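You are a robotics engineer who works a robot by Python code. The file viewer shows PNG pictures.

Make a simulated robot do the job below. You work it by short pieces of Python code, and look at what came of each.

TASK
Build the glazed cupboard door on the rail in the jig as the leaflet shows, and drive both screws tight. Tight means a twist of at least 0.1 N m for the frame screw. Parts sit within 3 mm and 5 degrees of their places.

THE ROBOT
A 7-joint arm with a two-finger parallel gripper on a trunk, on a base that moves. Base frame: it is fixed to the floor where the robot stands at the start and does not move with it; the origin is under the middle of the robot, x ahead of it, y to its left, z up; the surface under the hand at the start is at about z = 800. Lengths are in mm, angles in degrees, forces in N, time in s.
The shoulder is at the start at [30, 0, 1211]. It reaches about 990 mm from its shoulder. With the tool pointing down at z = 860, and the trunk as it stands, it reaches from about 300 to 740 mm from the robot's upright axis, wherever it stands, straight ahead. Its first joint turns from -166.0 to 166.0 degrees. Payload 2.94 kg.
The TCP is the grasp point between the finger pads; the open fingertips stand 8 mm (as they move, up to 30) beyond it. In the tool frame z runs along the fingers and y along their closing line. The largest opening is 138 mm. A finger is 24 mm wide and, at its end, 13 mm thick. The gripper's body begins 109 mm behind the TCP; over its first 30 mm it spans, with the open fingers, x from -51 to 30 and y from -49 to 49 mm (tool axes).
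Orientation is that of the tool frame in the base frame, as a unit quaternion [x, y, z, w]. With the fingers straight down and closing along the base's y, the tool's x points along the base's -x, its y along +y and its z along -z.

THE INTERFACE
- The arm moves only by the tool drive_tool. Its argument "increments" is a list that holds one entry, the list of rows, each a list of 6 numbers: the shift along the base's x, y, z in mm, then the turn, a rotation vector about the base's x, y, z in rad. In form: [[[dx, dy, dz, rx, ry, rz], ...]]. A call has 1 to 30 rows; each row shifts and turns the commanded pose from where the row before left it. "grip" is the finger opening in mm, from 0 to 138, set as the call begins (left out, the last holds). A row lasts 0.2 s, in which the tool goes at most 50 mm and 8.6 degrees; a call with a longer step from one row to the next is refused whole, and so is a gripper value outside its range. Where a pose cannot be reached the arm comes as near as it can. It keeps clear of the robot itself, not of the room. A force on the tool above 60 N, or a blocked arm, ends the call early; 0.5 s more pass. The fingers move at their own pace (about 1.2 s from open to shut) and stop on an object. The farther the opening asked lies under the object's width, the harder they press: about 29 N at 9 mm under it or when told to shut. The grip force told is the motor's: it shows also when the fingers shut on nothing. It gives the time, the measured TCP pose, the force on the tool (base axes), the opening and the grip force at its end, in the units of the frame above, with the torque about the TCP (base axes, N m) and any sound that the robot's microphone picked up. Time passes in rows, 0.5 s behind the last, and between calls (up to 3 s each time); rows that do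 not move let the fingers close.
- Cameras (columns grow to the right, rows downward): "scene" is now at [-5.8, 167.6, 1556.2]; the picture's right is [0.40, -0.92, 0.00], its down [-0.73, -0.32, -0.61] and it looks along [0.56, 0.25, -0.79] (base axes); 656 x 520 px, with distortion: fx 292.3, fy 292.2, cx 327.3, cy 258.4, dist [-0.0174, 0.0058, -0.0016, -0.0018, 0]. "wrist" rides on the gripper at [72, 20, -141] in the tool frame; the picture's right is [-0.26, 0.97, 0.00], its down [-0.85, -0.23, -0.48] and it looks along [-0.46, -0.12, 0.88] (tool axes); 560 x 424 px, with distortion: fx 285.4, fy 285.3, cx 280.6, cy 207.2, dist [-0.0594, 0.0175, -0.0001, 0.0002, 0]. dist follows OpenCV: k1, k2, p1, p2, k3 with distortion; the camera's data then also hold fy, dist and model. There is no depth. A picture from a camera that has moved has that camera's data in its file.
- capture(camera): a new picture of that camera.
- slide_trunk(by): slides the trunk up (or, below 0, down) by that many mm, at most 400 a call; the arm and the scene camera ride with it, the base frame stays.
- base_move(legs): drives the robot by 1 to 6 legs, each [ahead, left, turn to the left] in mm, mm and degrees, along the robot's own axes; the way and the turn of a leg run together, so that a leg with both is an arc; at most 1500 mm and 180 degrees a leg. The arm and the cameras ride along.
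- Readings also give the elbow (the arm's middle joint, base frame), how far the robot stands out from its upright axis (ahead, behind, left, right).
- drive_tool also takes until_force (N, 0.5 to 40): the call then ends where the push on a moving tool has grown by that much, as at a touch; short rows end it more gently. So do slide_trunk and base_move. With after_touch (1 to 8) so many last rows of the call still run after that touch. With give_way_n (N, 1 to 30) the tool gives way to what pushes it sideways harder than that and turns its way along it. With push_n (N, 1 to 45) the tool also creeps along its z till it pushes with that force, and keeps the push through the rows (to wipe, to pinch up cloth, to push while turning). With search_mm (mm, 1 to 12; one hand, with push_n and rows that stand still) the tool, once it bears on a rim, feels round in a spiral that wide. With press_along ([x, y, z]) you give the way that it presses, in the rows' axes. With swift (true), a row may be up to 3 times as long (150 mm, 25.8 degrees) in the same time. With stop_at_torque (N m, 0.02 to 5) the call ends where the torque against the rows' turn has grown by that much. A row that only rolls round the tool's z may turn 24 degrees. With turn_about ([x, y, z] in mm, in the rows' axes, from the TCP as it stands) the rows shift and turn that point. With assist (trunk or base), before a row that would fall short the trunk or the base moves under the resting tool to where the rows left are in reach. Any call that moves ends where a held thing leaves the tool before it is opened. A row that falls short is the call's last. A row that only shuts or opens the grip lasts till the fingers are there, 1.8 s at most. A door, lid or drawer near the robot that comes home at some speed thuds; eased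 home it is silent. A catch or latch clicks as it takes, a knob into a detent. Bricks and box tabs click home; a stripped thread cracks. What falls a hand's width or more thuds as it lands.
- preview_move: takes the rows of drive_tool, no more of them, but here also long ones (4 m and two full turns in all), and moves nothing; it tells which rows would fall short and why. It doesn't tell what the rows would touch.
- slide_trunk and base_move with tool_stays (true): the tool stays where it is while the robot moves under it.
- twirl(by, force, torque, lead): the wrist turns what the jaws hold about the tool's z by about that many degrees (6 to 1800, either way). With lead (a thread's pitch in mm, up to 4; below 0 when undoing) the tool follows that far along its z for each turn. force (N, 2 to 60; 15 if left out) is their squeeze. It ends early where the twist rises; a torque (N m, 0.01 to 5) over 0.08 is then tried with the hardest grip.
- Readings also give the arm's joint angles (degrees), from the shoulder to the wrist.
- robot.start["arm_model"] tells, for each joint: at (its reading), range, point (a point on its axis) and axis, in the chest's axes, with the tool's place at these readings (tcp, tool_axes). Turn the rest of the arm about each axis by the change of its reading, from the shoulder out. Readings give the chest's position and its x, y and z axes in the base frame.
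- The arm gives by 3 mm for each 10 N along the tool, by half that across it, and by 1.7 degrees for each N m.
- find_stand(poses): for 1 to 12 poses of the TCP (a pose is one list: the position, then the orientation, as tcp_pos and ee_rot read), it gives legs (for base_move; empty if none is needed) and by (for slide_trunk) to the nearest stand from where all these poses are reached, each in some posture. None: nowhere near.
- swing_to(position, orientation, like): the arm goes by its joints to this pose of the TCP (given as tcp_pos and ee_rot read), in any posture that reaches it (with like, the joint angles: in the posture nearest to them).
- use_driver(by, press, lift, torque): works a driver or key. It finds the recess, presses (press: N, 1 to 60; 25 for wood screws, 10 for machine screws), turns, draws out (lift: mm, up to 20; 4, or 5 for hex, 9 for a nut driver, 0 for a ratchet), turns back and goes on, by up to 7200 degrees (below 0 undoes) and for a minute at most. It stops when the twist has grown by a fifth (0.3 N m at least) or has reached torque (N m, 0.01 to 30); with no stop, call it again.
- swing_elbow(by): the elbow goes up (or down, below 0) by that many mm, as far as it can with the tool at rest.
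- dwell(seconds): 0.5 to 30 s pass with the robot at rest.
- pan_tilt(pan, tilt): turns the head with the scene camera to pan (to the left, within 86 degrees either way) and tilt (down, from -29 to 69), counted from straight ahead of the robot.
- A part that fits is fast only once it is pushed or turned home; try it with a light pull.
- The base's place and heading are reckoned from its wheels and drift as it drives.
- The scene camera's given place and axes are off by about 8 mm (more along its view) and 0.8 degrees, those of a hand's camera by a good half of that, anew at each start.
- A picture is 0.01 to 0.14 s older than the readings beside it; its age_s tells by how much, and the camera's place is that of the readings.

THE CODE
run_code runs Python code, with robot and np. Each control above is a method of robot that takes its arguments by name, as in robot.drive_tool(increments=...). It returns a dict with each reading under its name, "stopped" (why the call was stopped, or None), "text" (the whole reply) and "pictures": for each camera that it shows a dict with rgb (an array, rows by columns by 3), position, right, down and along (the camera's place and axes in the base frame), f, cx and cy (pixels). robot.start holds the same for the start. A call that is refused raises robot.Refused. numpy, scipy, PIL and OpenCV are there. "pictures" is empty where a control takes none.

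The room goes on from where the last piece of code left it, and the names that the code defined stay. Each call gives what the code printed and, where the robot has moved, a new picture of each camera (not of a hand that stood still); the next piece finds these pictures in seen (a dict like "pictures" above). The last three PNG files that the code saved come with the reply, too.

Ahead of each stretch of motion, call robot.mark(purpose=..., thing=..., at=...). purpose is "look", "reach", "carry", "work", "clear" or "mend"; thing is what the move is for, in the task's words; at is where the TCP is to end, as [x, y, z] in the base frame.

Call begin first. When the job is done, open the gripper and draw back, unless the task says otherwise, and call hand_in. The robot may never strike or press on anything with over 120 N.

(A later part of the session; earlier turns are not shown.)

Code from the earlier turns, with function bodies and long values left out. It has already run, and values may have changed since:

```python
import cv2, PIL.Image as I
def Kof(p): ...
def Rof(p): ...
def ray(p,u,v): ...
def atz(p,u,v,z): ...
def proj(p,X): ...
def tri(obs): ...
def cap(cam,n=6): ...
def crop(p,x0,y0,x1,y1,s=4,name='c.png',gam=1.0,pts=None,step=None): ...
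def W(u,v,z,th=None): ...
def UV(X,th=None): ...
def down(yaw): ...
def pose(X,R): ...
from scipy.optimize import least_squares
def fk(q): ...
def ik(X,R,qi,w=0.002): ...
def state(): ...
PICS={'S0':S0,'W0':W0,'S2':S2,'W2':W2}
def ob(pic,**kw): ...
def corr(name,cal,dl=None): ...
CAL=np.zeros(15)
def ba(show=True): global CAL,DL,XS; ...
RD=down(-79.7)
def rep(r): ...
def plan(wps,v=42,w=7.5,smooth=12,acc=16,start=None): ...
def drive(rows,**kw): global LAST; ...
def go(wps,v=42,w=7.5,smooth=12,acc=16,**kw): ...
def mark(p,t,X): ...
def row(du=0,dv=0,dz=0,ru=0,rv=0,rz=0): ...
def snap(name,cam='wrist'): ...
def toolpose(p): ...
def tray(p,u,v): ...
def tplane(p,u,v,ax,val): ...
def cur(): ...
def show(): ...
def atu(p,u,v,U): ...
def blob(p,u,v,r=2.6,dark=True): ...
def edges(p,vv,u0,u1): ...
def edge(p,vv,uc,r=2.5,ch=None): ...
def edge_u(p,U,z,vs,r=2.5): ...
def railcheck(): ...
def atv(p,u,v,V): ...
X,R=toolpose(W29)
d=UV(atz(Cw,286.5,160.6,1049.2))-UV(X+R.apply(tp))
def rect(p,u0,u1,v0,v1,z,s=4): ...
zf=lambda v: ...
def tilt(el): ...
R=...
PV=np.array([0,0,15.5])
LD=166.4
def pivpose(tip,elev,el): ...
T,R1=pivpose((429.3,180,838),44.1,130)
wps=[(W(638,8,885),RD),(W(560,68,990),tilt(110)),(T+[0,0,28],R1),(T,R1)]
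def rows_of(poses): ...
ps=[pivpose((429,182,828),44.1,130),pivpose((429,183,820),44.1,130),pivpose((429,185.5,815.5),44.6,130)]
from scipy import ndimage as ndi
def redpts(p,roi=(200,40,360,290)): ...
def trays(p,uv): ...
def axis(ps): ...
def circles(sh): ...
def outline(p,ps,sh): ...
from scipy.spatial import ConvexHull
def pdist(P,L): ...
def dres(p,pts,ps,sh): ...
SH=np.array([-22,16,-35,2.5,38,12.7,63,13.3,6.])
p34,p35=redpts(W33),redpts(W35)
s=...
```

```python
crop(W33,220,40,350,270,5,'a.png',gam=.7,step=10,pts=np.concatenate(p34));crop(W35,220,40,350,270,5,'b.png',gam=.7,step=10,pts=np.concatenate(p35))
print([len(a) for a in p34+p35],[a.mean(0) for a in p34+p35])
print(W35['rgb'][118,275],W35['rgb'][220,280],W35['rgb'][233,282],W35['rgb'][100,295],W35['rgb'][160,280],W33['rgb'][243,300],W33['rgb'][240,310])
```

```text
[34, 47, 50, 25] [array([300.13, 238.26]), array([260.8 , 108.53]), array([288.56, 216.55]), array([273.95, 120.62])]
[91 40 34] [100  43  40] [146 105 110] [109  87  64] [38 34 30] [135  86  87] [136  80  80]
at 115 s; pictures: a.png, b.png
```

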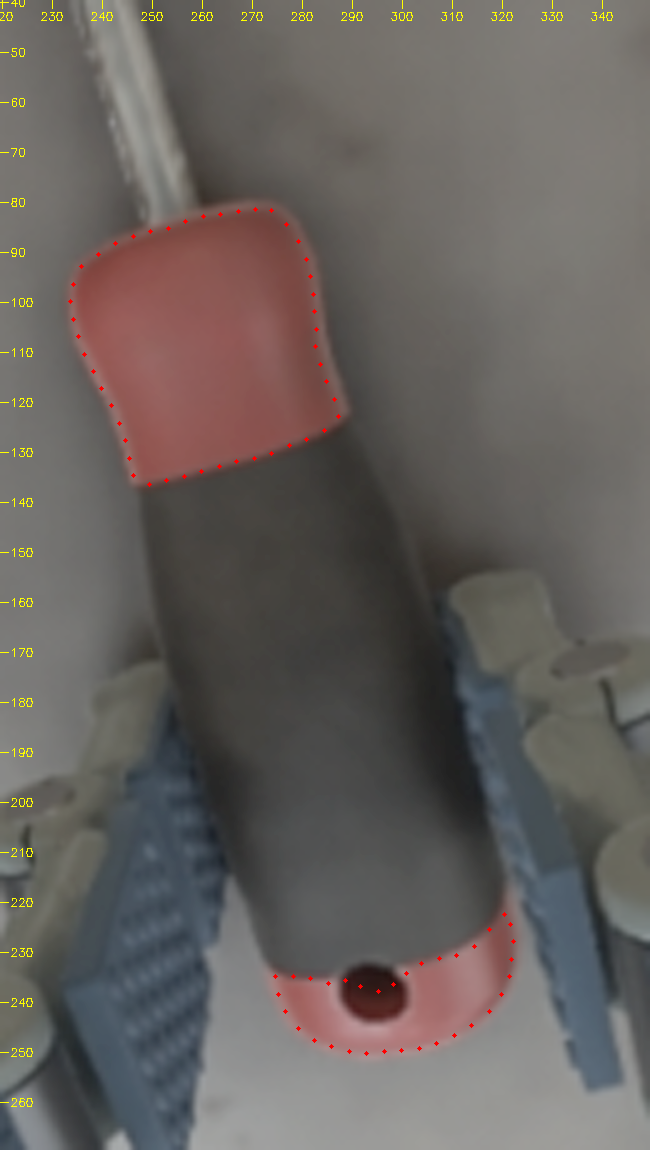

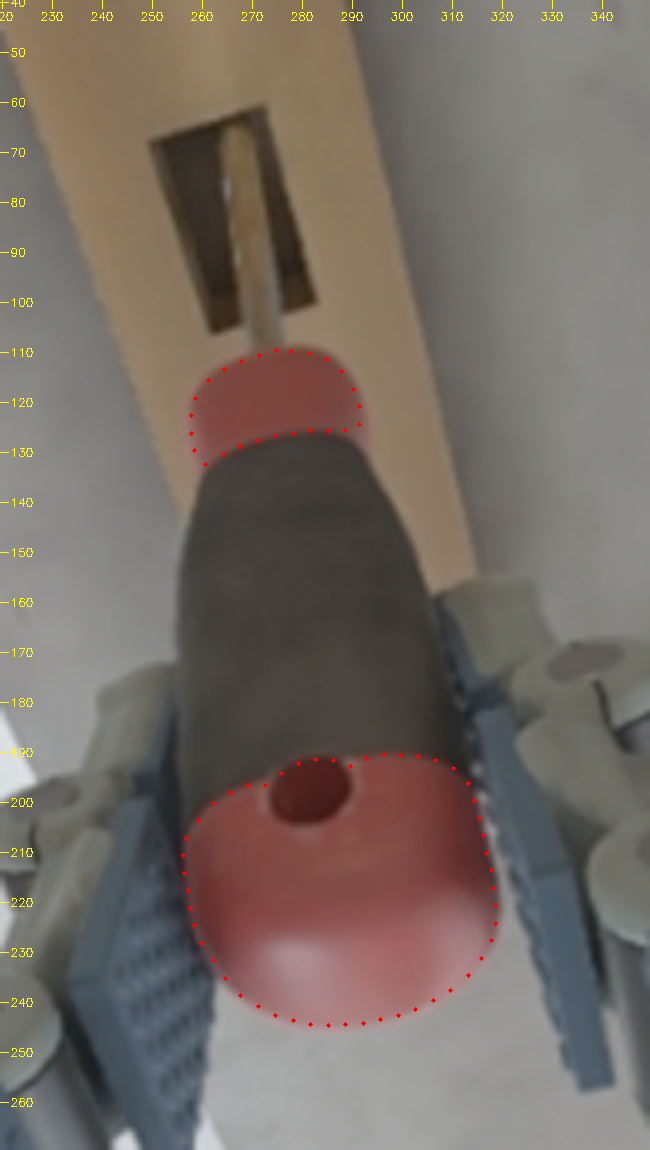

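```python
def outline(p,ps,sh):
    c,d=axis(ps);e1=np.cross([0,1,0],d);e1/=np.linalg.norm(e1);e2=np.cross(d,e1);th=np.linspace(0,2*np.pi,73)
    ro=np.radians(ps[5]);m=max(sh[9],1.5);g=(abs(np.cos(th-ro)/sh[10])**m+abs(np.sin(th-ro))**m)**(-1/m)
    if 'cc' not in p: p['cc']=(toolpose(p),corr(p,CAL))
    (X,R),C=p['cc'];out=[]
    for cs in circles(np.r_[sh[:3],max(sh[3],1),sh[4:9]]):
        pts=c+cs[:,0,None,None]*d+cs[:,1,None,None]*((g*np.cos(th))[:,None]*e1+(g*np.sin(th))[:,None]*e2)
        cc=(X+R.apply(pts.reshape(-1,3))-C['position'])@Rof(C);n=cc[:,:2]/cc[:,2:];r2=(n**2).sum(1,keepdims=True)
        uv=n*(1+C['dist'][0]*r2+C['dist'][1]*r2**2)*C['f']+[C['cx'],C['cy']]
        h=uv[ConvexHull(uv).vertices];out.append((np.r_[h,h[:1]],uv[:73]))
    return out
def shaftres(p,ps,uv):
    c,d=axis(ps);X,R=toolpose(p);return pdist(np.array(uv,float),proj(corr(p,CAL),X+R.apply(c+np.array([50,100,140,190])[:,None]*d)))
SH0=np.array([-23,15.5,-36,3,37,12.2,62,13,6.,3,1.])
p34[0]=p34[0][np.hypot(*(p34[0]-[294,238]).T)>8];p35[0]=p35[0][np.hypot(*(p35[0]-[281.5,197]).T)>9.5]
x0=np.r_[0,16.5,86,0,-3, 0,0,16,24,0,0,SH0]
s=least_squares(lambda x:np.r_[dres(W33,p34,np.r_[0,x[0:5]],x[11:]),dres(W35,p35,x[5:11],x[11:]),(x[1]-16.5)*5,(x[2]-86)*5,(x[11:]-SH0)*[.3,1,.3,2,.3,1,.3,1,1,1,20],x[4]*.1,x[10]*.1,
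   2*shaftres(W33,np.r_[0,x[0:5]],[(239,40),(253.5,82)]),2*shaftres(W35,x[5:11],[(267.3,68),(272.6,108)])],x0,loss='soft_l1',f_scale=1,x_scale=np.r_[np.ones(11),1,.3,1,.2,1,.3,1,.3,.5,.2,.02])
print(s.x,np.median(abs(s.fun)));SH=s.x[11:];PS=s.x[5:11]
overlay(W33,np.r_[0,s.x[:5]],'a.png');overlay(W35,PS,'b.png')
c,d=axis(PS);X,R=toolpose(W35);print('tip',c+LD*d,UV(X+R.apply(c+LD*d)))
```

```text
[  0.11  16.5   85.96  -1.08  -8.46  10.9    0.84   7.78  20.91   0.21
  -0.47 -23.13  15.11 -38.26   3.23  36.37  11.99  62.75  12.     5.98
   2.63   0.94] 0.4768869820789254
Traceback (most recent call last):
  File "code65", line 21, in <module>
    overlay(W33,np.r_[0,s.x[:5]],'a.png');overlay(W35,PS,'b.png')
    ^^^^^^^
NameError: name 'overlay' is not defined
at 115 s; pictures: none, as the robot has not moved
```

```python
def overlay(p,ps,name):
    X,R=toolpose(p);c,d=axis(ps)
    pts=np.r_[np.concatenate([np.r_[h[::2],r[::3]] for h,r in outline(p,ps,SH)]),proj(corr(p,CAL),X+R.apply(c+np.array([80,100,120,140,151,LD])[:,None]*d))]
    crop(p,220,40,350,270,5,name,gam=.6,step=10);im=np.array(I.open(name))
    for u,v in pts: cv2.circle(im,(int((u-220+.5)*5),int((v-40+.5)*5)),1,(0,255,255),-1)
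    I.fromarray(im).save(name)
overlay(W33,np.r_[0,s.x[:5]],'a.png');overlay(W35,PS,'b.png')
c,d=axis(PS);X,R=toolpose(W35);print('tip',c+LD*d,UV(X+R.apply(c+LD*d)))
print(np.sqrt(np.diag(np.linalg.inv(s.jac.T@s.jac)))[5:11])
# hang hole by two cameras
for Wp,Sp,a,b in[(W34,S34,(294,238),(481,261.4)),(W35,S35,(281.5,197.5),(435.3,255.8))]:
    H,e=tri([(corr(Wp,CAL),*a),(corr(Sp,CAL),*b)]);X,R=toolpose(Wp);print(R.inv().apply(H-X),e)
crop(S35,415,235,465,290,16,'c.png',gam=.6,step=5)
```

```text
tip [ 70.29   1.45 163.22] [431.98 185.1  814.88]
[1.04 0.25 1.8  0.85 0.18 3.15]
[-23.85  -2.08   0.71] [array([-0.3, -0.2]), array([ 0. , -0.1])]
[ 12.6    0.69 -18.47] [array([0.5, 0.8]), array([-0.2,  0.1])]
at 115 s; pictures: a.png, b.png, c.png
```

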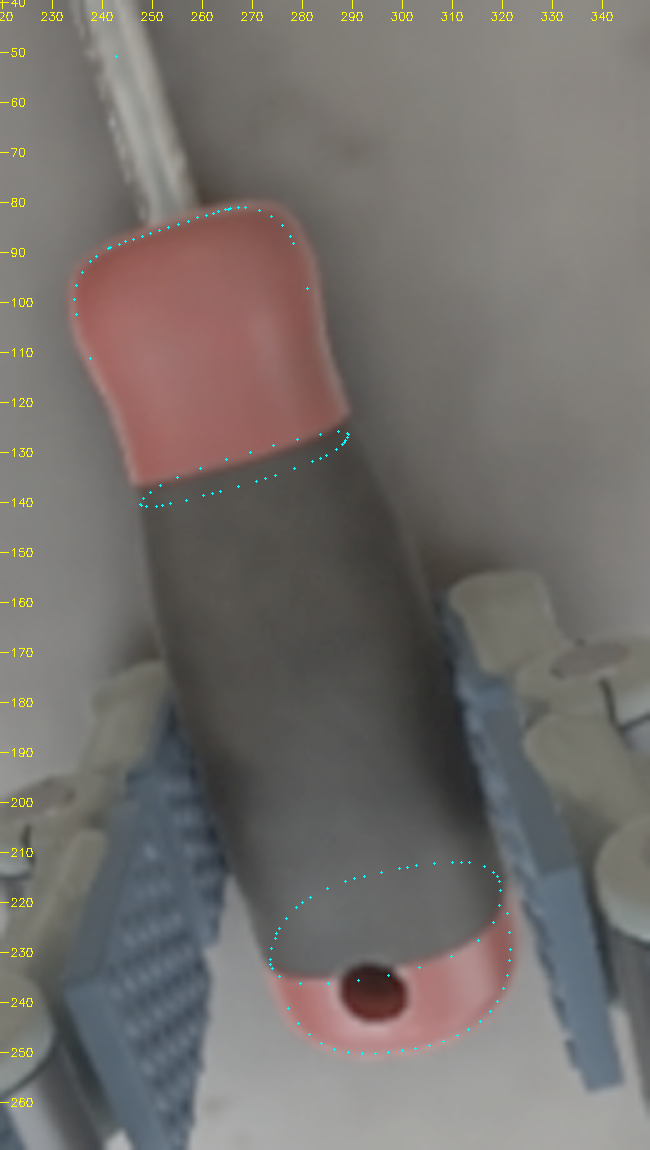

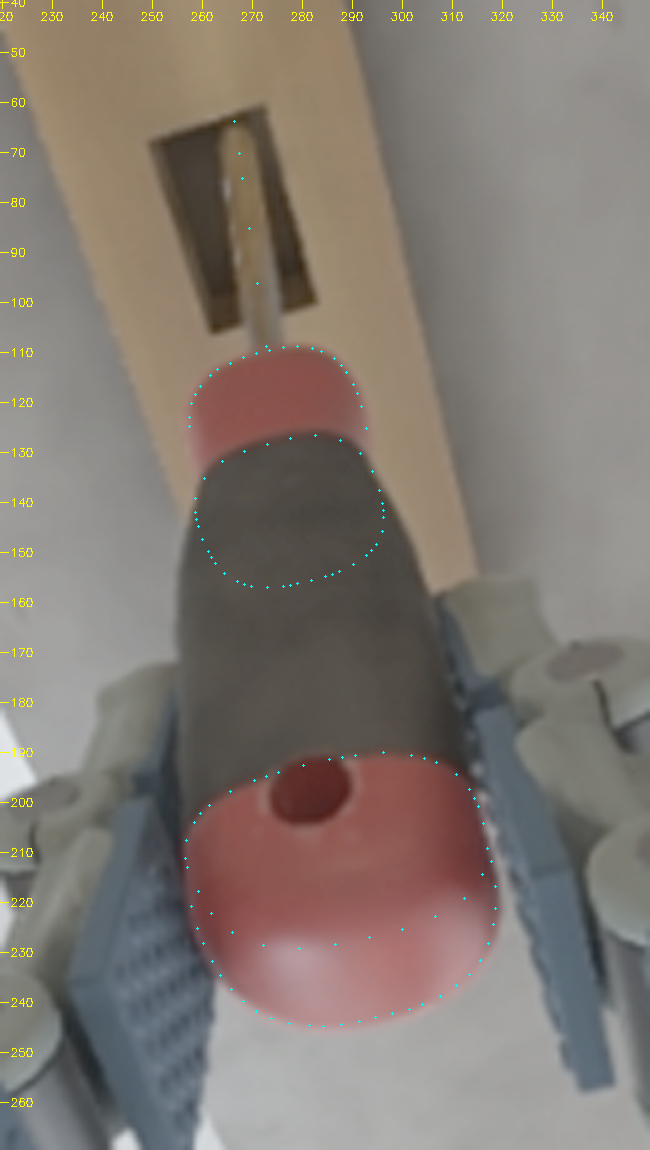

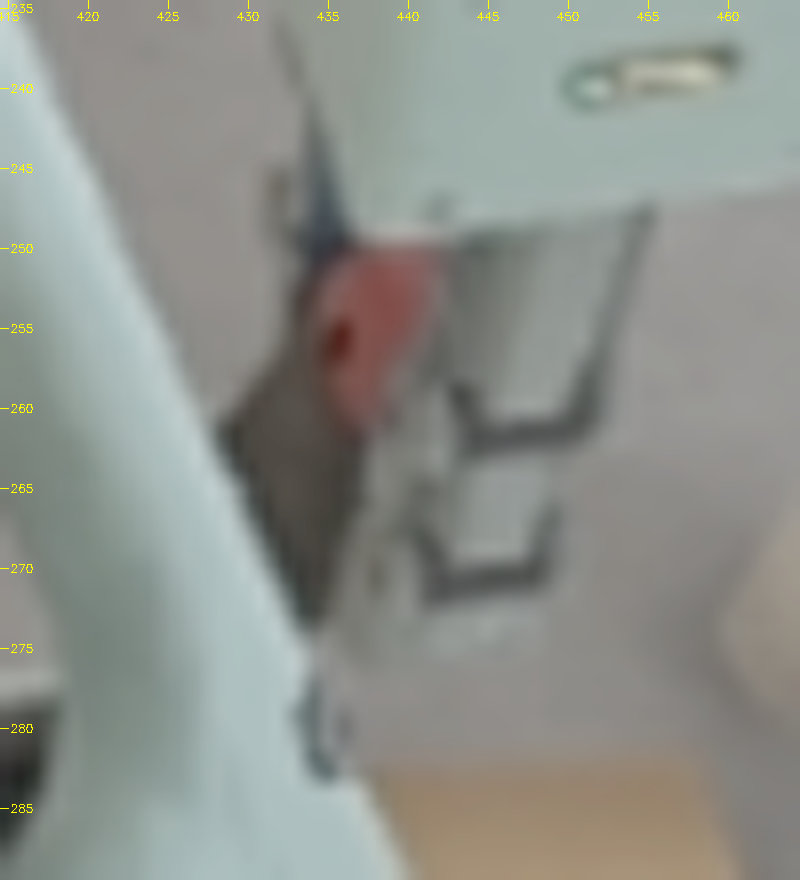

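```python
TIP=np.array([70.3,1.45,163.7]);R2=tilt(111.3)
def tippose(tip,R): return W(*tip)-R.apply(TIP),R
X,R=cur()
T,_=tippose((429.1,105.1,834),R2)
mark('carry','screwdriver',T-[0,0,29])
go([tippose((432,178,842),R),tippose((429.1,108,842),R2),(T,R2)],v=28,acc=10,smooth=6); show()
snap('W36');snap('S36','scene');crop(W36,235,35,305,125,10,'a.png',gam=.8,step=5);crop(S36,400,220,500,310,9,'b.png')
for k in ('W36','S36'): PICS.pop(k,None)
overlay(W36,PS,'c.png')
```

```text
t 116.4 uvz [ 427.5   97.3 1010.2] rot [-21.18   0.19  -0.06] F [-0.8  0.4 -0.1] T [-0.04  0.04 -0.05] grip 31.3 13.1 stop None
    joint angles: [-47.8, 47.7, -79.3, 133.9, 51.3, 35.7, 24.2] | joints allow a turn about the tool's z of: [160.0, -280.0]
now [ 428.2   99.8 1009.9] [-21.28   0.12   0.02]
at 116 s; pictures: scene, wrist, a.png, b.png, c.png
```

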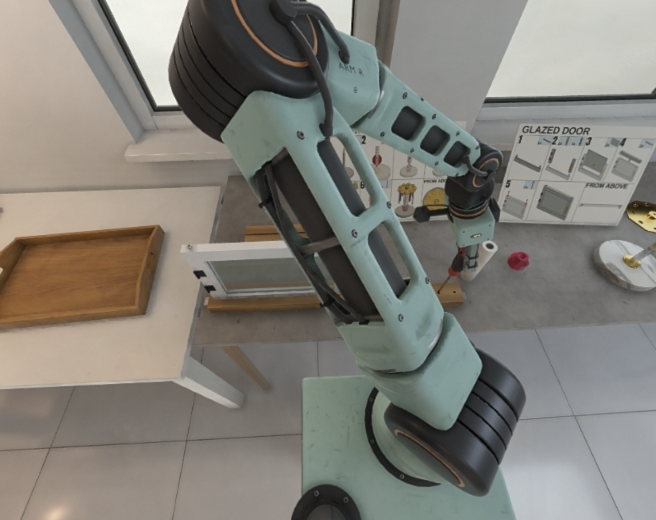

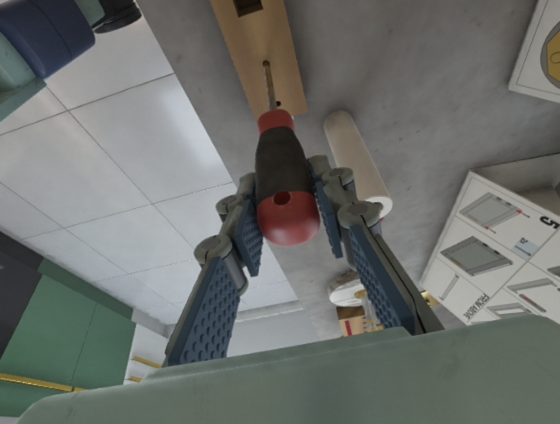

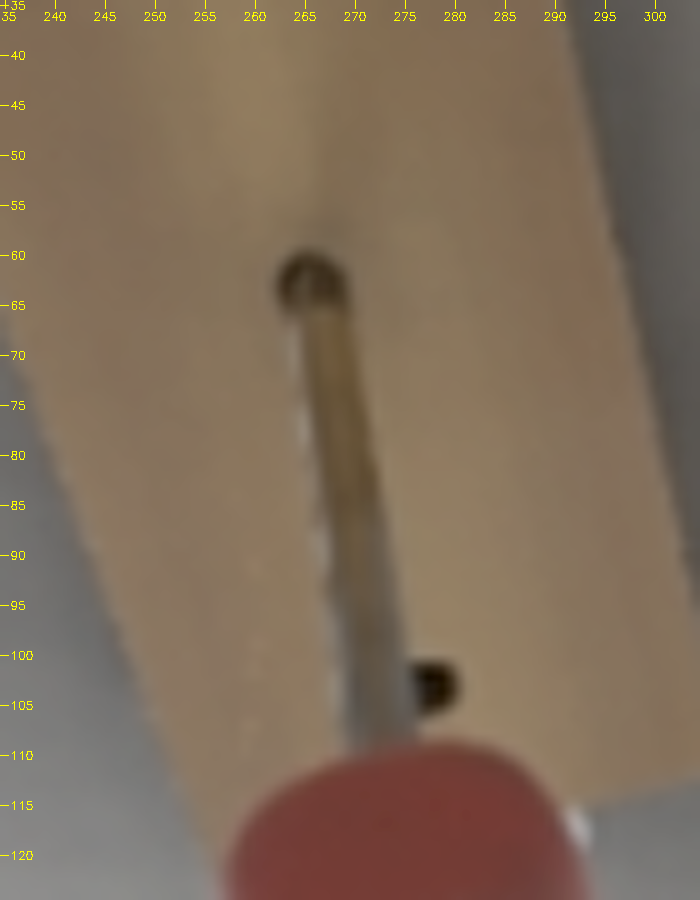

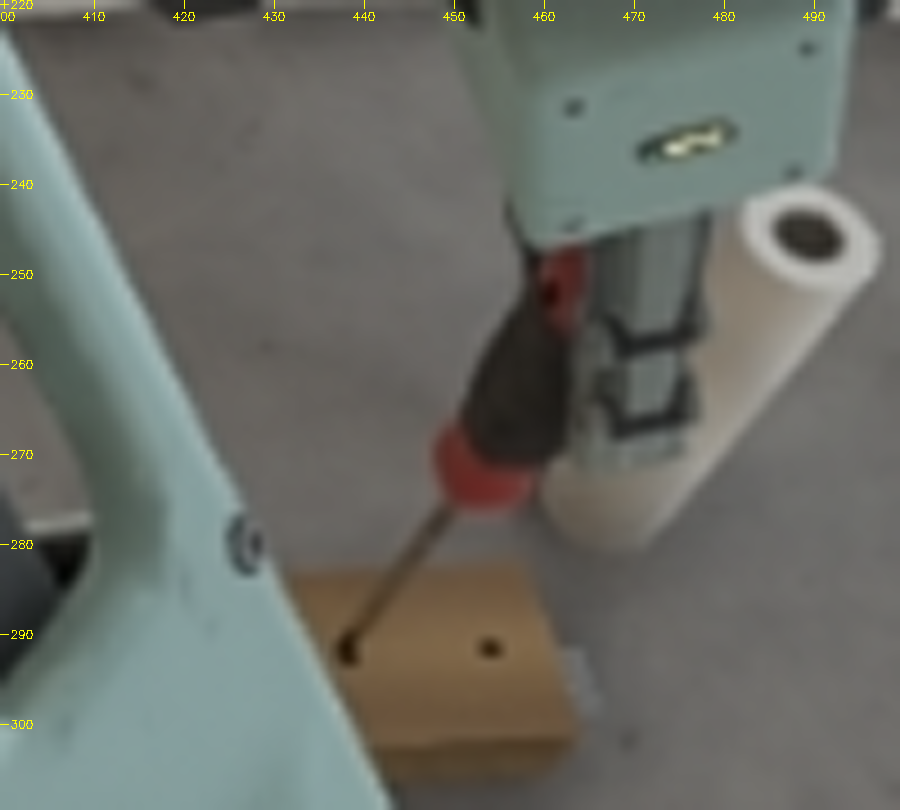

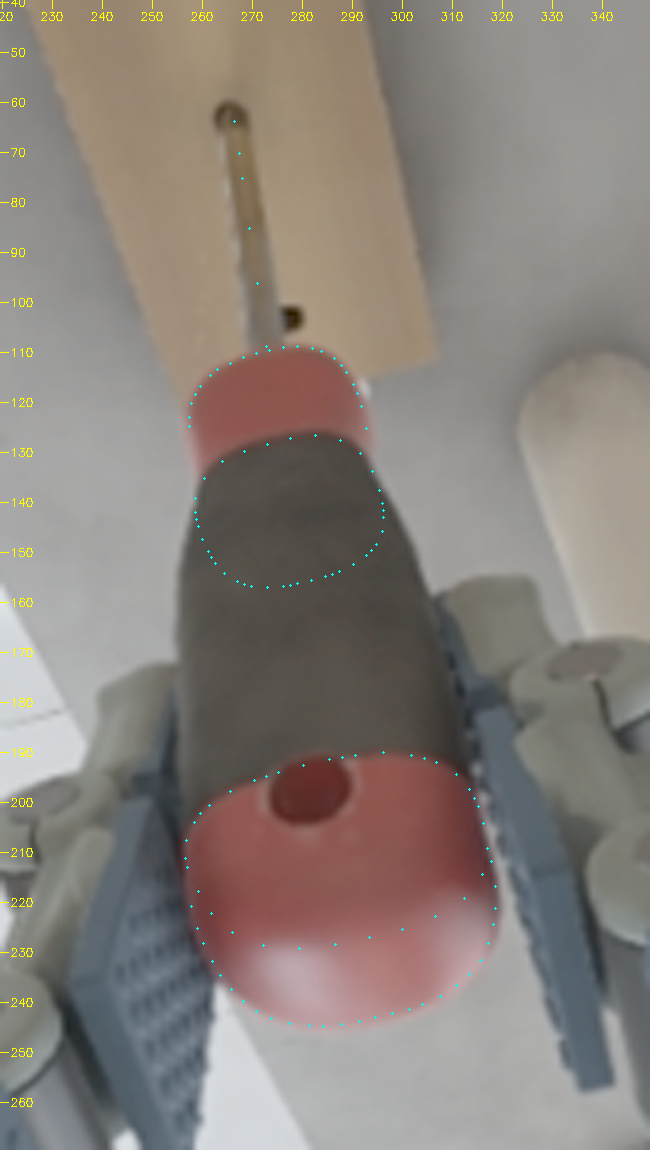

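```python
def line2(Wp,a,Sp,b):
    pl=[]
    for p,uv in((corr(Wp,CAL),a),(corr(Sp,CAL),b)):
        o,d1=ray(p,*uv[0]);_,d2=ray(p,*uv[1]);n=np.cross(d1,d2);n/=np.linalg.norm(n);pl.append((n,n@o))
    return lambda z:UV(np.linalg.solve([pl[0][0],pl[1][0],[0,0,1]],[pl[0][1],pl[1][1],z]))
L=line2(W36,[(266.4,68),(272.6,108)],S36,[(439.6,289),(449.4,276.3)])
print(L(827),L(930),L(990))
H,e=tri([(corr(W36,CAL),265.6,63),(corr(S36,CAL),*blob(S34,438.2,292.4))]);print(UV(H),e)
X,R=toolpose(W36);c,d=axis(PS);print(UV(X+R.apply(c)),UV(X+R.apply(c+LD*d)))
crop(W36,252,52,282,82,24,'a.png',gam=.6,step=5);crop(S36,430,268,460,298,24,'b.png',gam=.6,step=5)
```

```text
[428.74 107.   827.  ] [428.61 102.64 930.  ] [428.53 100.11 990.  ]
[428.35 104.21 826.68] [array([0.1, 0.6]), array([-0.2,  0. ])]
[429.05 107.15 998.74] [429.31 106.09 832.34]
at 116 s; pictures: a.png, b.png
```

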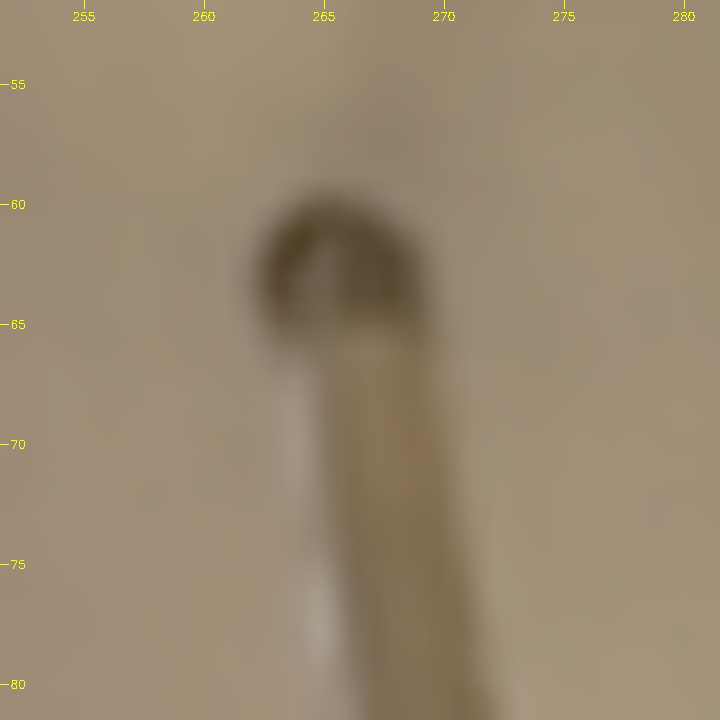

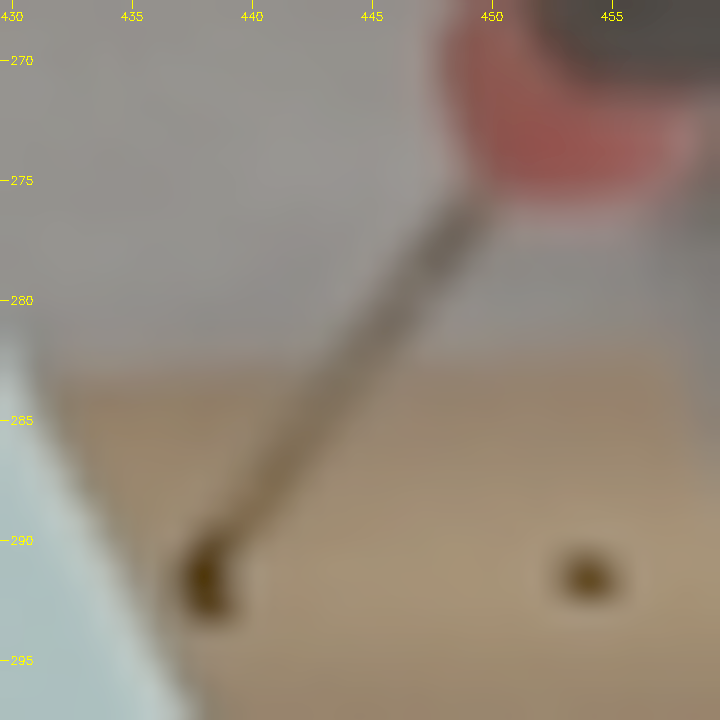

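```python
X,R=cur()
drive([row(-.3,-1.7,0,ru=-1),row(dz=-2),row(dz=-2),row(dz=-3),row(dz=-3)]+[row(dz=-4)]*3+[row(dz=-3),row(dz=-2),row(dz=-2),row(dz=-1.5)],until_force=2.5,turn_about=[float(a) for a in R.apply(TIP)]); show()
X,R=cur();print('tip',UV(X+R.apply(TIP)))
snap('W37');snap('S37','scene');crop(S37,400,220,500,310,9,'b.png')
for k in ('W37','S37'): PICS.pop(k,None)
overlay(W37,PS,'c.png')
```

```text
t 119.4 uvz [428.  100.4 985.1] rot [-22.08   0.35  -0.05] F [-0.4  1.4  0. ] T [0.01 0.02 0.04] grip 31.3 13.0 stop stopped in row 12: the force on the tool changed by as much as was asked; the commanded pose now lies on the row's line, as far along as the tool got
    joint angles: [-45.2, 48.8, -73.6, 134.7, 55.1, 31.1, 23.2] | joints allow a turn about the tool's z of: [160.0, -290.0] | stopped in row 12: the force on the tool changed by as much as was asked; the commanded pose now lies on the row's line, as far along as the tool got
now [427.   98.9 984.9] [-22.26   0.17   0.07]
tip [427.94 101.97 806.78]
at 119 s; pictures: scene, wrist, b.png, c.png
```

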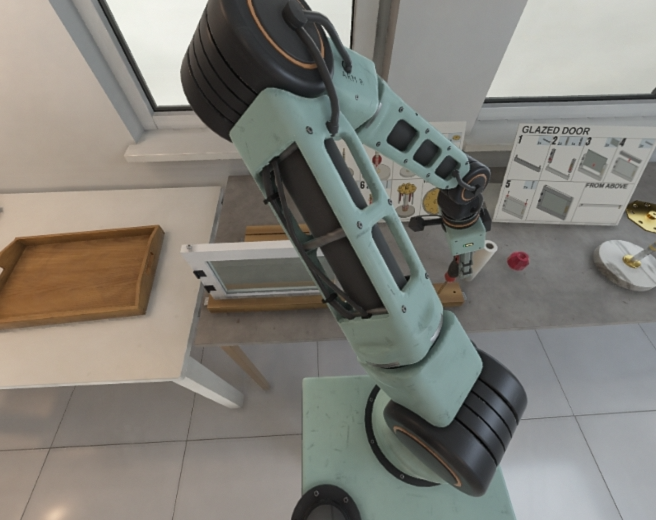

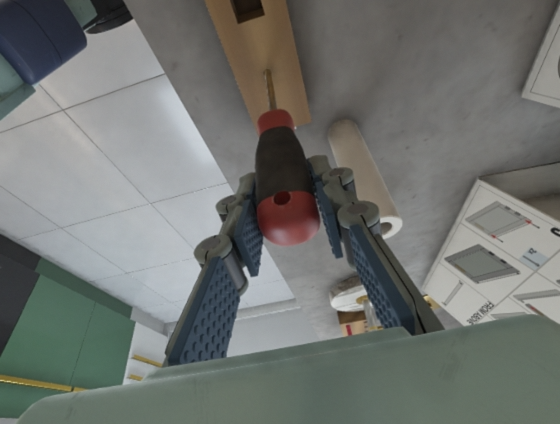

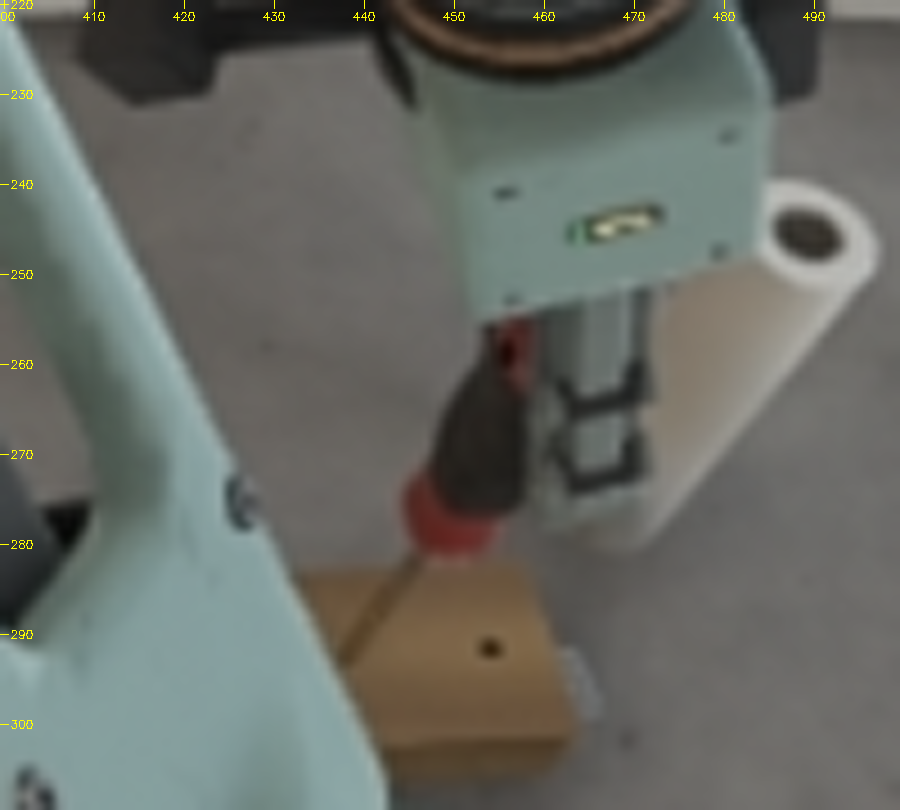

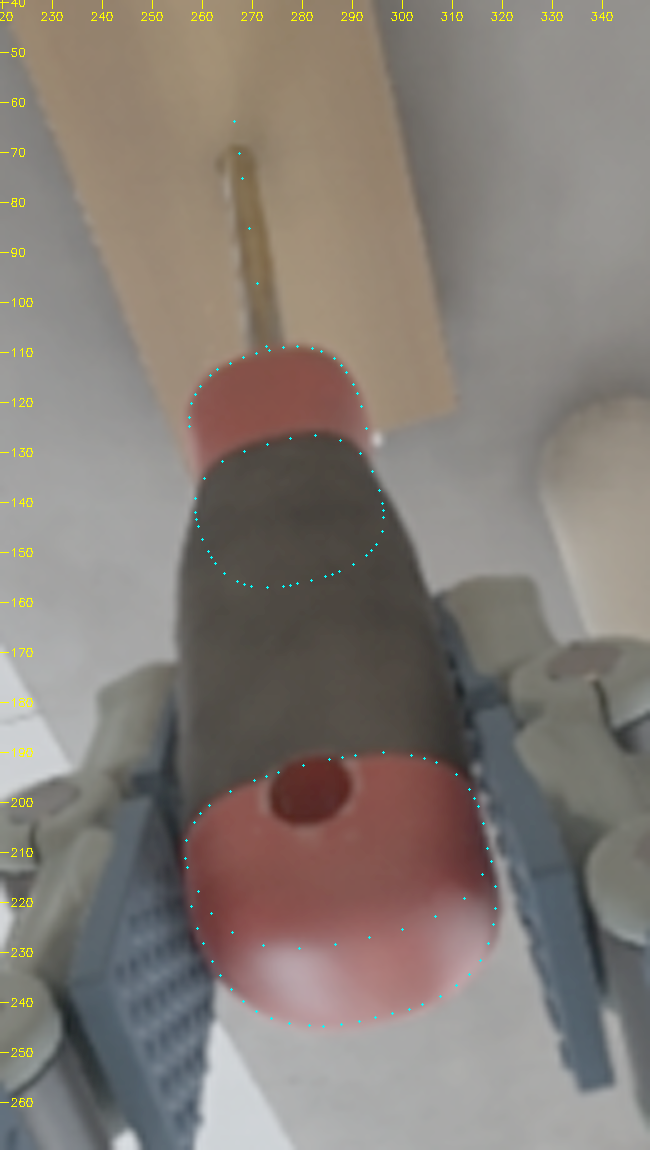

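```python
I.fromarray(np.vstack([rect(p,612,664,-45,80,lambda v:813-(v-5)*.07,s=8) for p in (W32,W33)])).save('a.png')
T=W(428.5,105,984)
mark('reach','screwdriver',T)
drive([row()],grip=46); show()
go([(T,RD)],v=30,w=7,acc=16); show()
snap('W38');snap('S38','scene');crop(S38,400,220,500,310,9,'b.png')
for k in ('W38','S38'): PICS.pop(k,None)
overlay(W38,[0,0,11,0,0,0],'c.png')
```

```text
t 120.2 uvz [428.  100.3 985.1] rot [-22.08   0.35  -0.05] F [-0.2  0.5  0.4] T [ 0.01 -0.03 -0.02] grip 46.0 0.1 stop None
    mean force: [-0.15, 0.15, 0.12] | joint angles: [-45.2, 48.8, -73.6, 134.7, 55.1, 31.1, 23.2] | joints allow a turn about the tool's z of: [160.0, -290.0]
now [427.   98.9 984.9] [-22.25   0.17   0.07]
t 121.6 uvz [427.8 106.4 982.7] rot [ 0.09  0.07 -0.07] F [-0.2  0.8  0.5] T [-0.02 -0.04  0.01] grip 46.0 0.1 stop None
    joint angles: [-23.9, 40.7, -65.7, 127.1, 53.2, 48.0, 12.5] | joints allow a turn about the tool's z of: [170.0, -290.0]
now [429.3 106.1 984.4] [-0.    0.07  0.06]
at 122 s; pictures: scene, wrist, a.png, b.png, c.png
```

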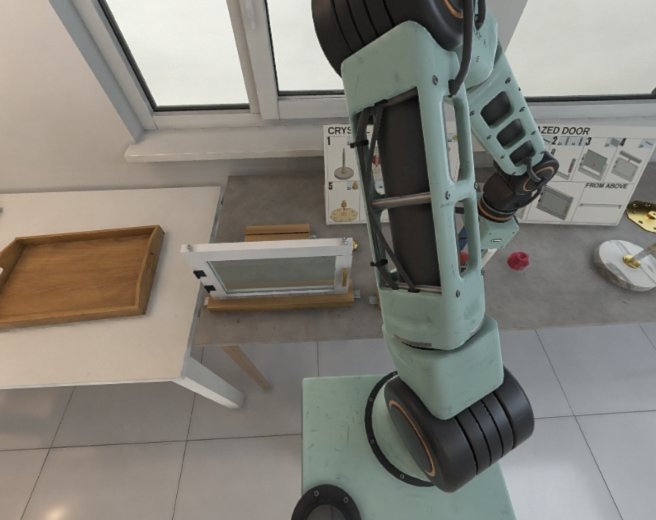

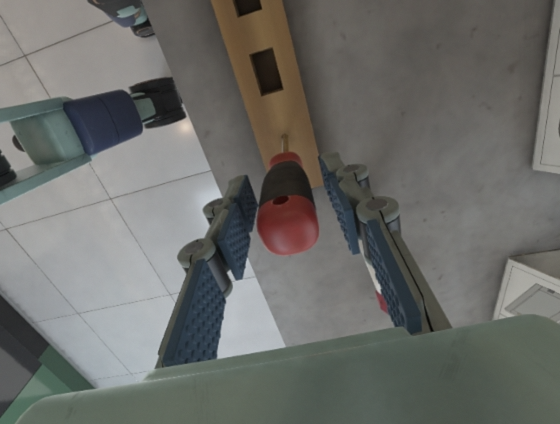

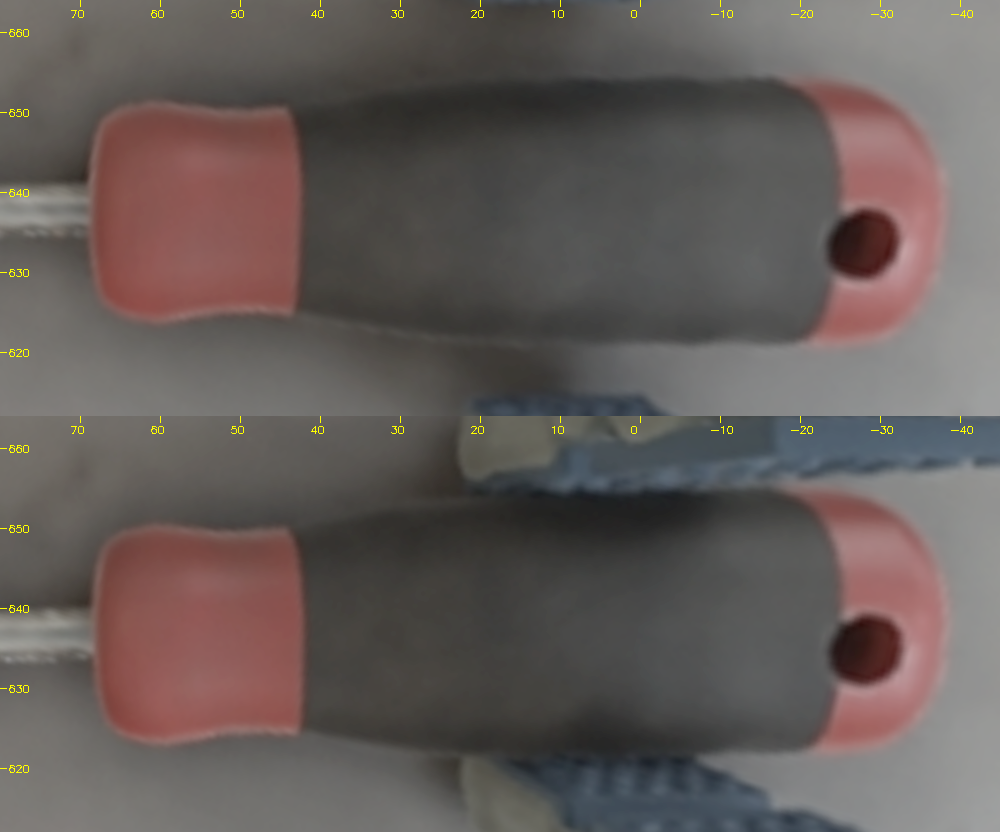

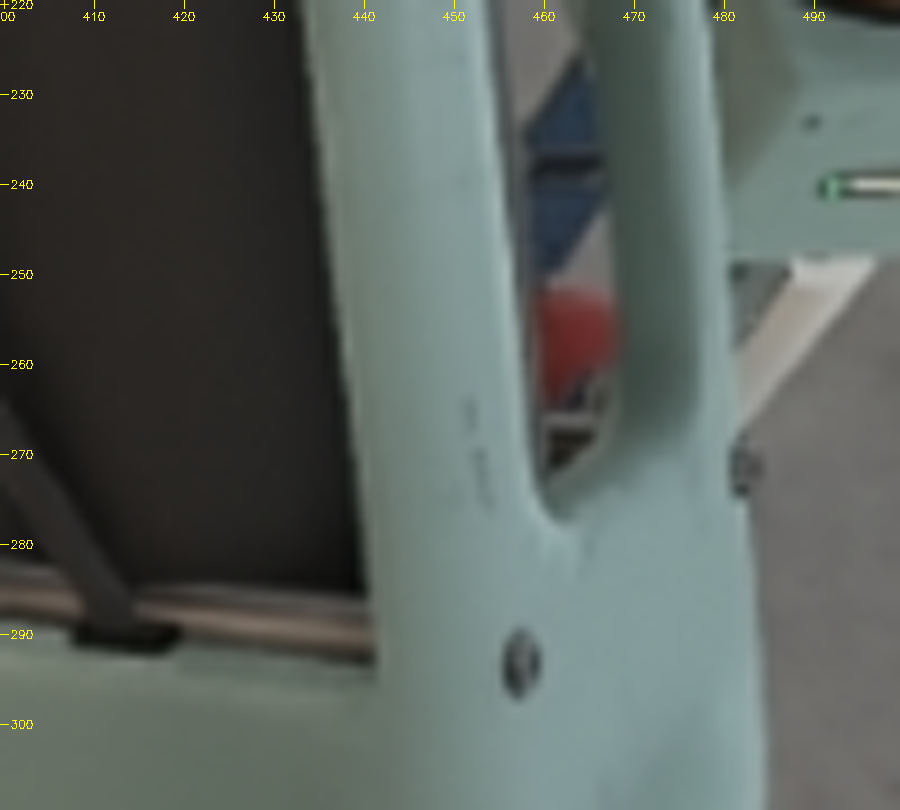

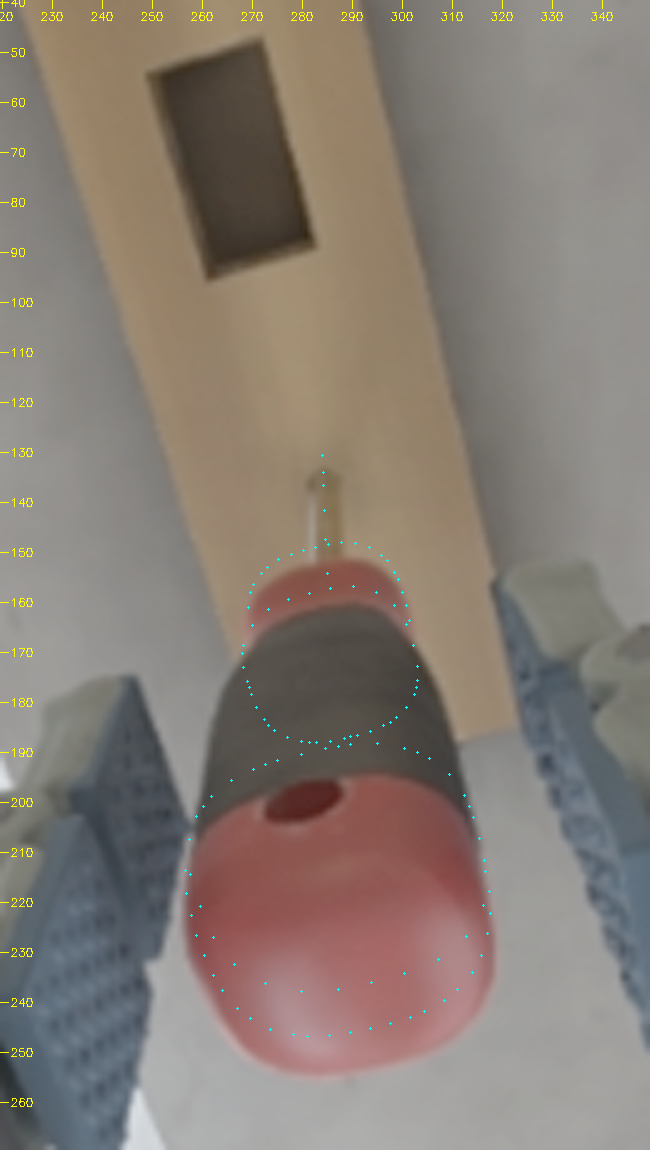

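```python
p38=redpts(W38);p38[0]=p38[0][np.hypot(*((p38[0]-[280,199.5])*[1,1.8]).T)>10]
X,R=toolpose(W38);Hh=R.inv().apply(atz(corr(W38,CAL),284.3,136.5,827)-X);print(Hh)
def f(x):
    c,d=axis(x);h=c+d*(Hh[2]-c[2])/d[2]
    return np.r_[dres(W38,p38,x,SH),3*(h-Hh)[:2],(x[2]-11.5)*1.5,x[5]*.1]
s=least_squares(f,[-4,-1,11,1,0,0],loss='soft_l1');print(s.x,np.median(abs(s.fun)));overlay(W38,s.x,'a.png')
```

```text
[ -1.54  -0.33 157.43]
[-2.06 -0.42  7.79  0.23  0.03 -0.24] 0.37544280976494976
at 122 s; pictures: a.png
```

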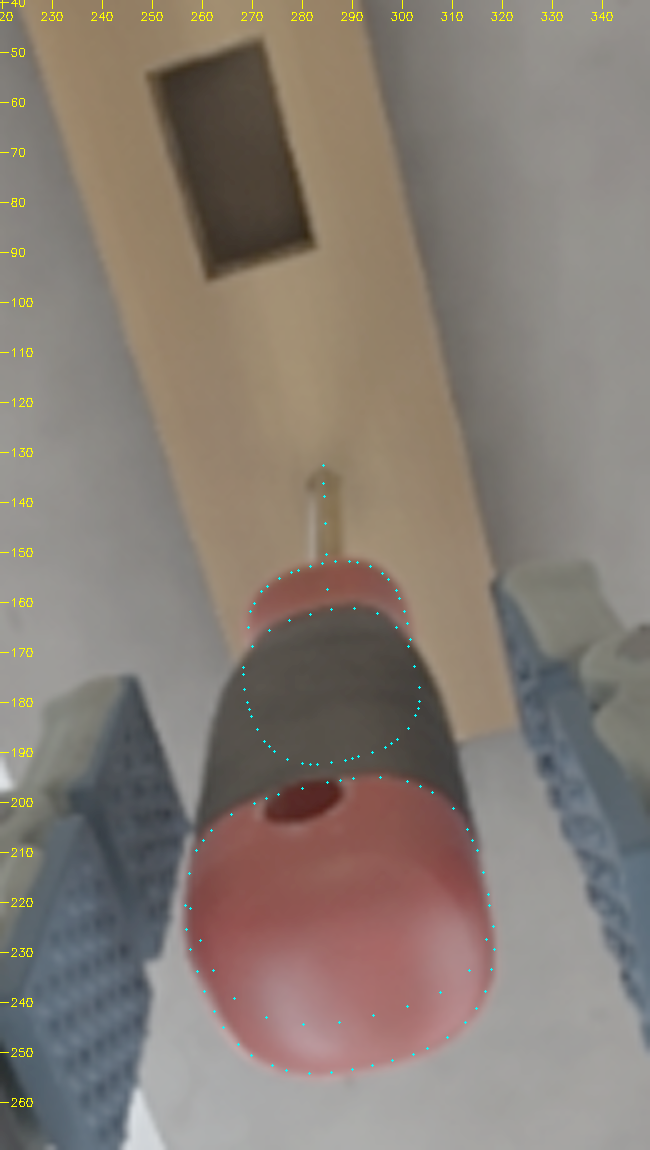

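```python
drive([row(-.3,-2,1),row()],grip=0); show()
snap('W39');PICS.pop('W39')
p39=redpts(W39);p39[0]=p39[0][np.hypot(*((p39[0]-[280,197])*[1,1.5]).T)>11]
X,R=toolpose(W39);Hh=R.inv().apply(W(428.9,104.6,827)-X);print(Hh)
def f(x):
    c,d=axis(x);h=c+d*(Hh[2]-c[2])/d[2]
    return np.r_[dres(W39,p39,x,SH),2*(h-Hh)[:2],(x[2]-11.5)*1.5,x[5]*.1]
s=least_squares(f,[-1,0,9,0,0,0],loss='soft_l1');print(s.x,np.median(abs(s.fun)));overlay(W39,s.x,'a.png');PS=s.x
# screw heads
for Wp,Sp,a,b in[(W26,S27,(284.2,183.7),(188.3,245))]:
    H,e=tri([(corr(Wp,CAL),*a),(corr(Sp,CAL),*b)]);print(UV(H),e)
print(UV(atz(corr(W31,CAL),284,189.6,1058)),UV(atz(corr(W26,CAL),284.2,183.7,1058)))
S=seen['scene']
crop(S38,325,225,365,260,20,'b.png',step=5);crop(S38,170,230,210,265,20,'c.png',step=5)
```

```text
t 122.3 uvz [427.3 103.4 983.4] rot [0.43 0.21 0.  ] F [0.3 0.7 1.3] T [ 0.11  0.11 -0.02] grip 31.4 28.4 stop None
    joint angles: [-23.3, 40.6, -65.7, 126.8, 53.0, 48.2, 12.2] | joints allow a turn about the tool's z of: [170.0, -290.0]
now [428.1 104.4 984.2] [0.21 0.11 0.03]
[ -0.33   1.16 157.18]
[-0.35  1.01  8.16  0.19 -0.03 -1.03] 0.4433963089148669
[ 448.05  697.09 1056.99] [array([0.7, 0.4]), array([-0.2,  0.2])]
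[ 446.68  371.29 1058.  ] [ 447.81  697.87 1058.  ]
at 122 s; pictures: scene, wrist, a.png, b.png, c.png
```

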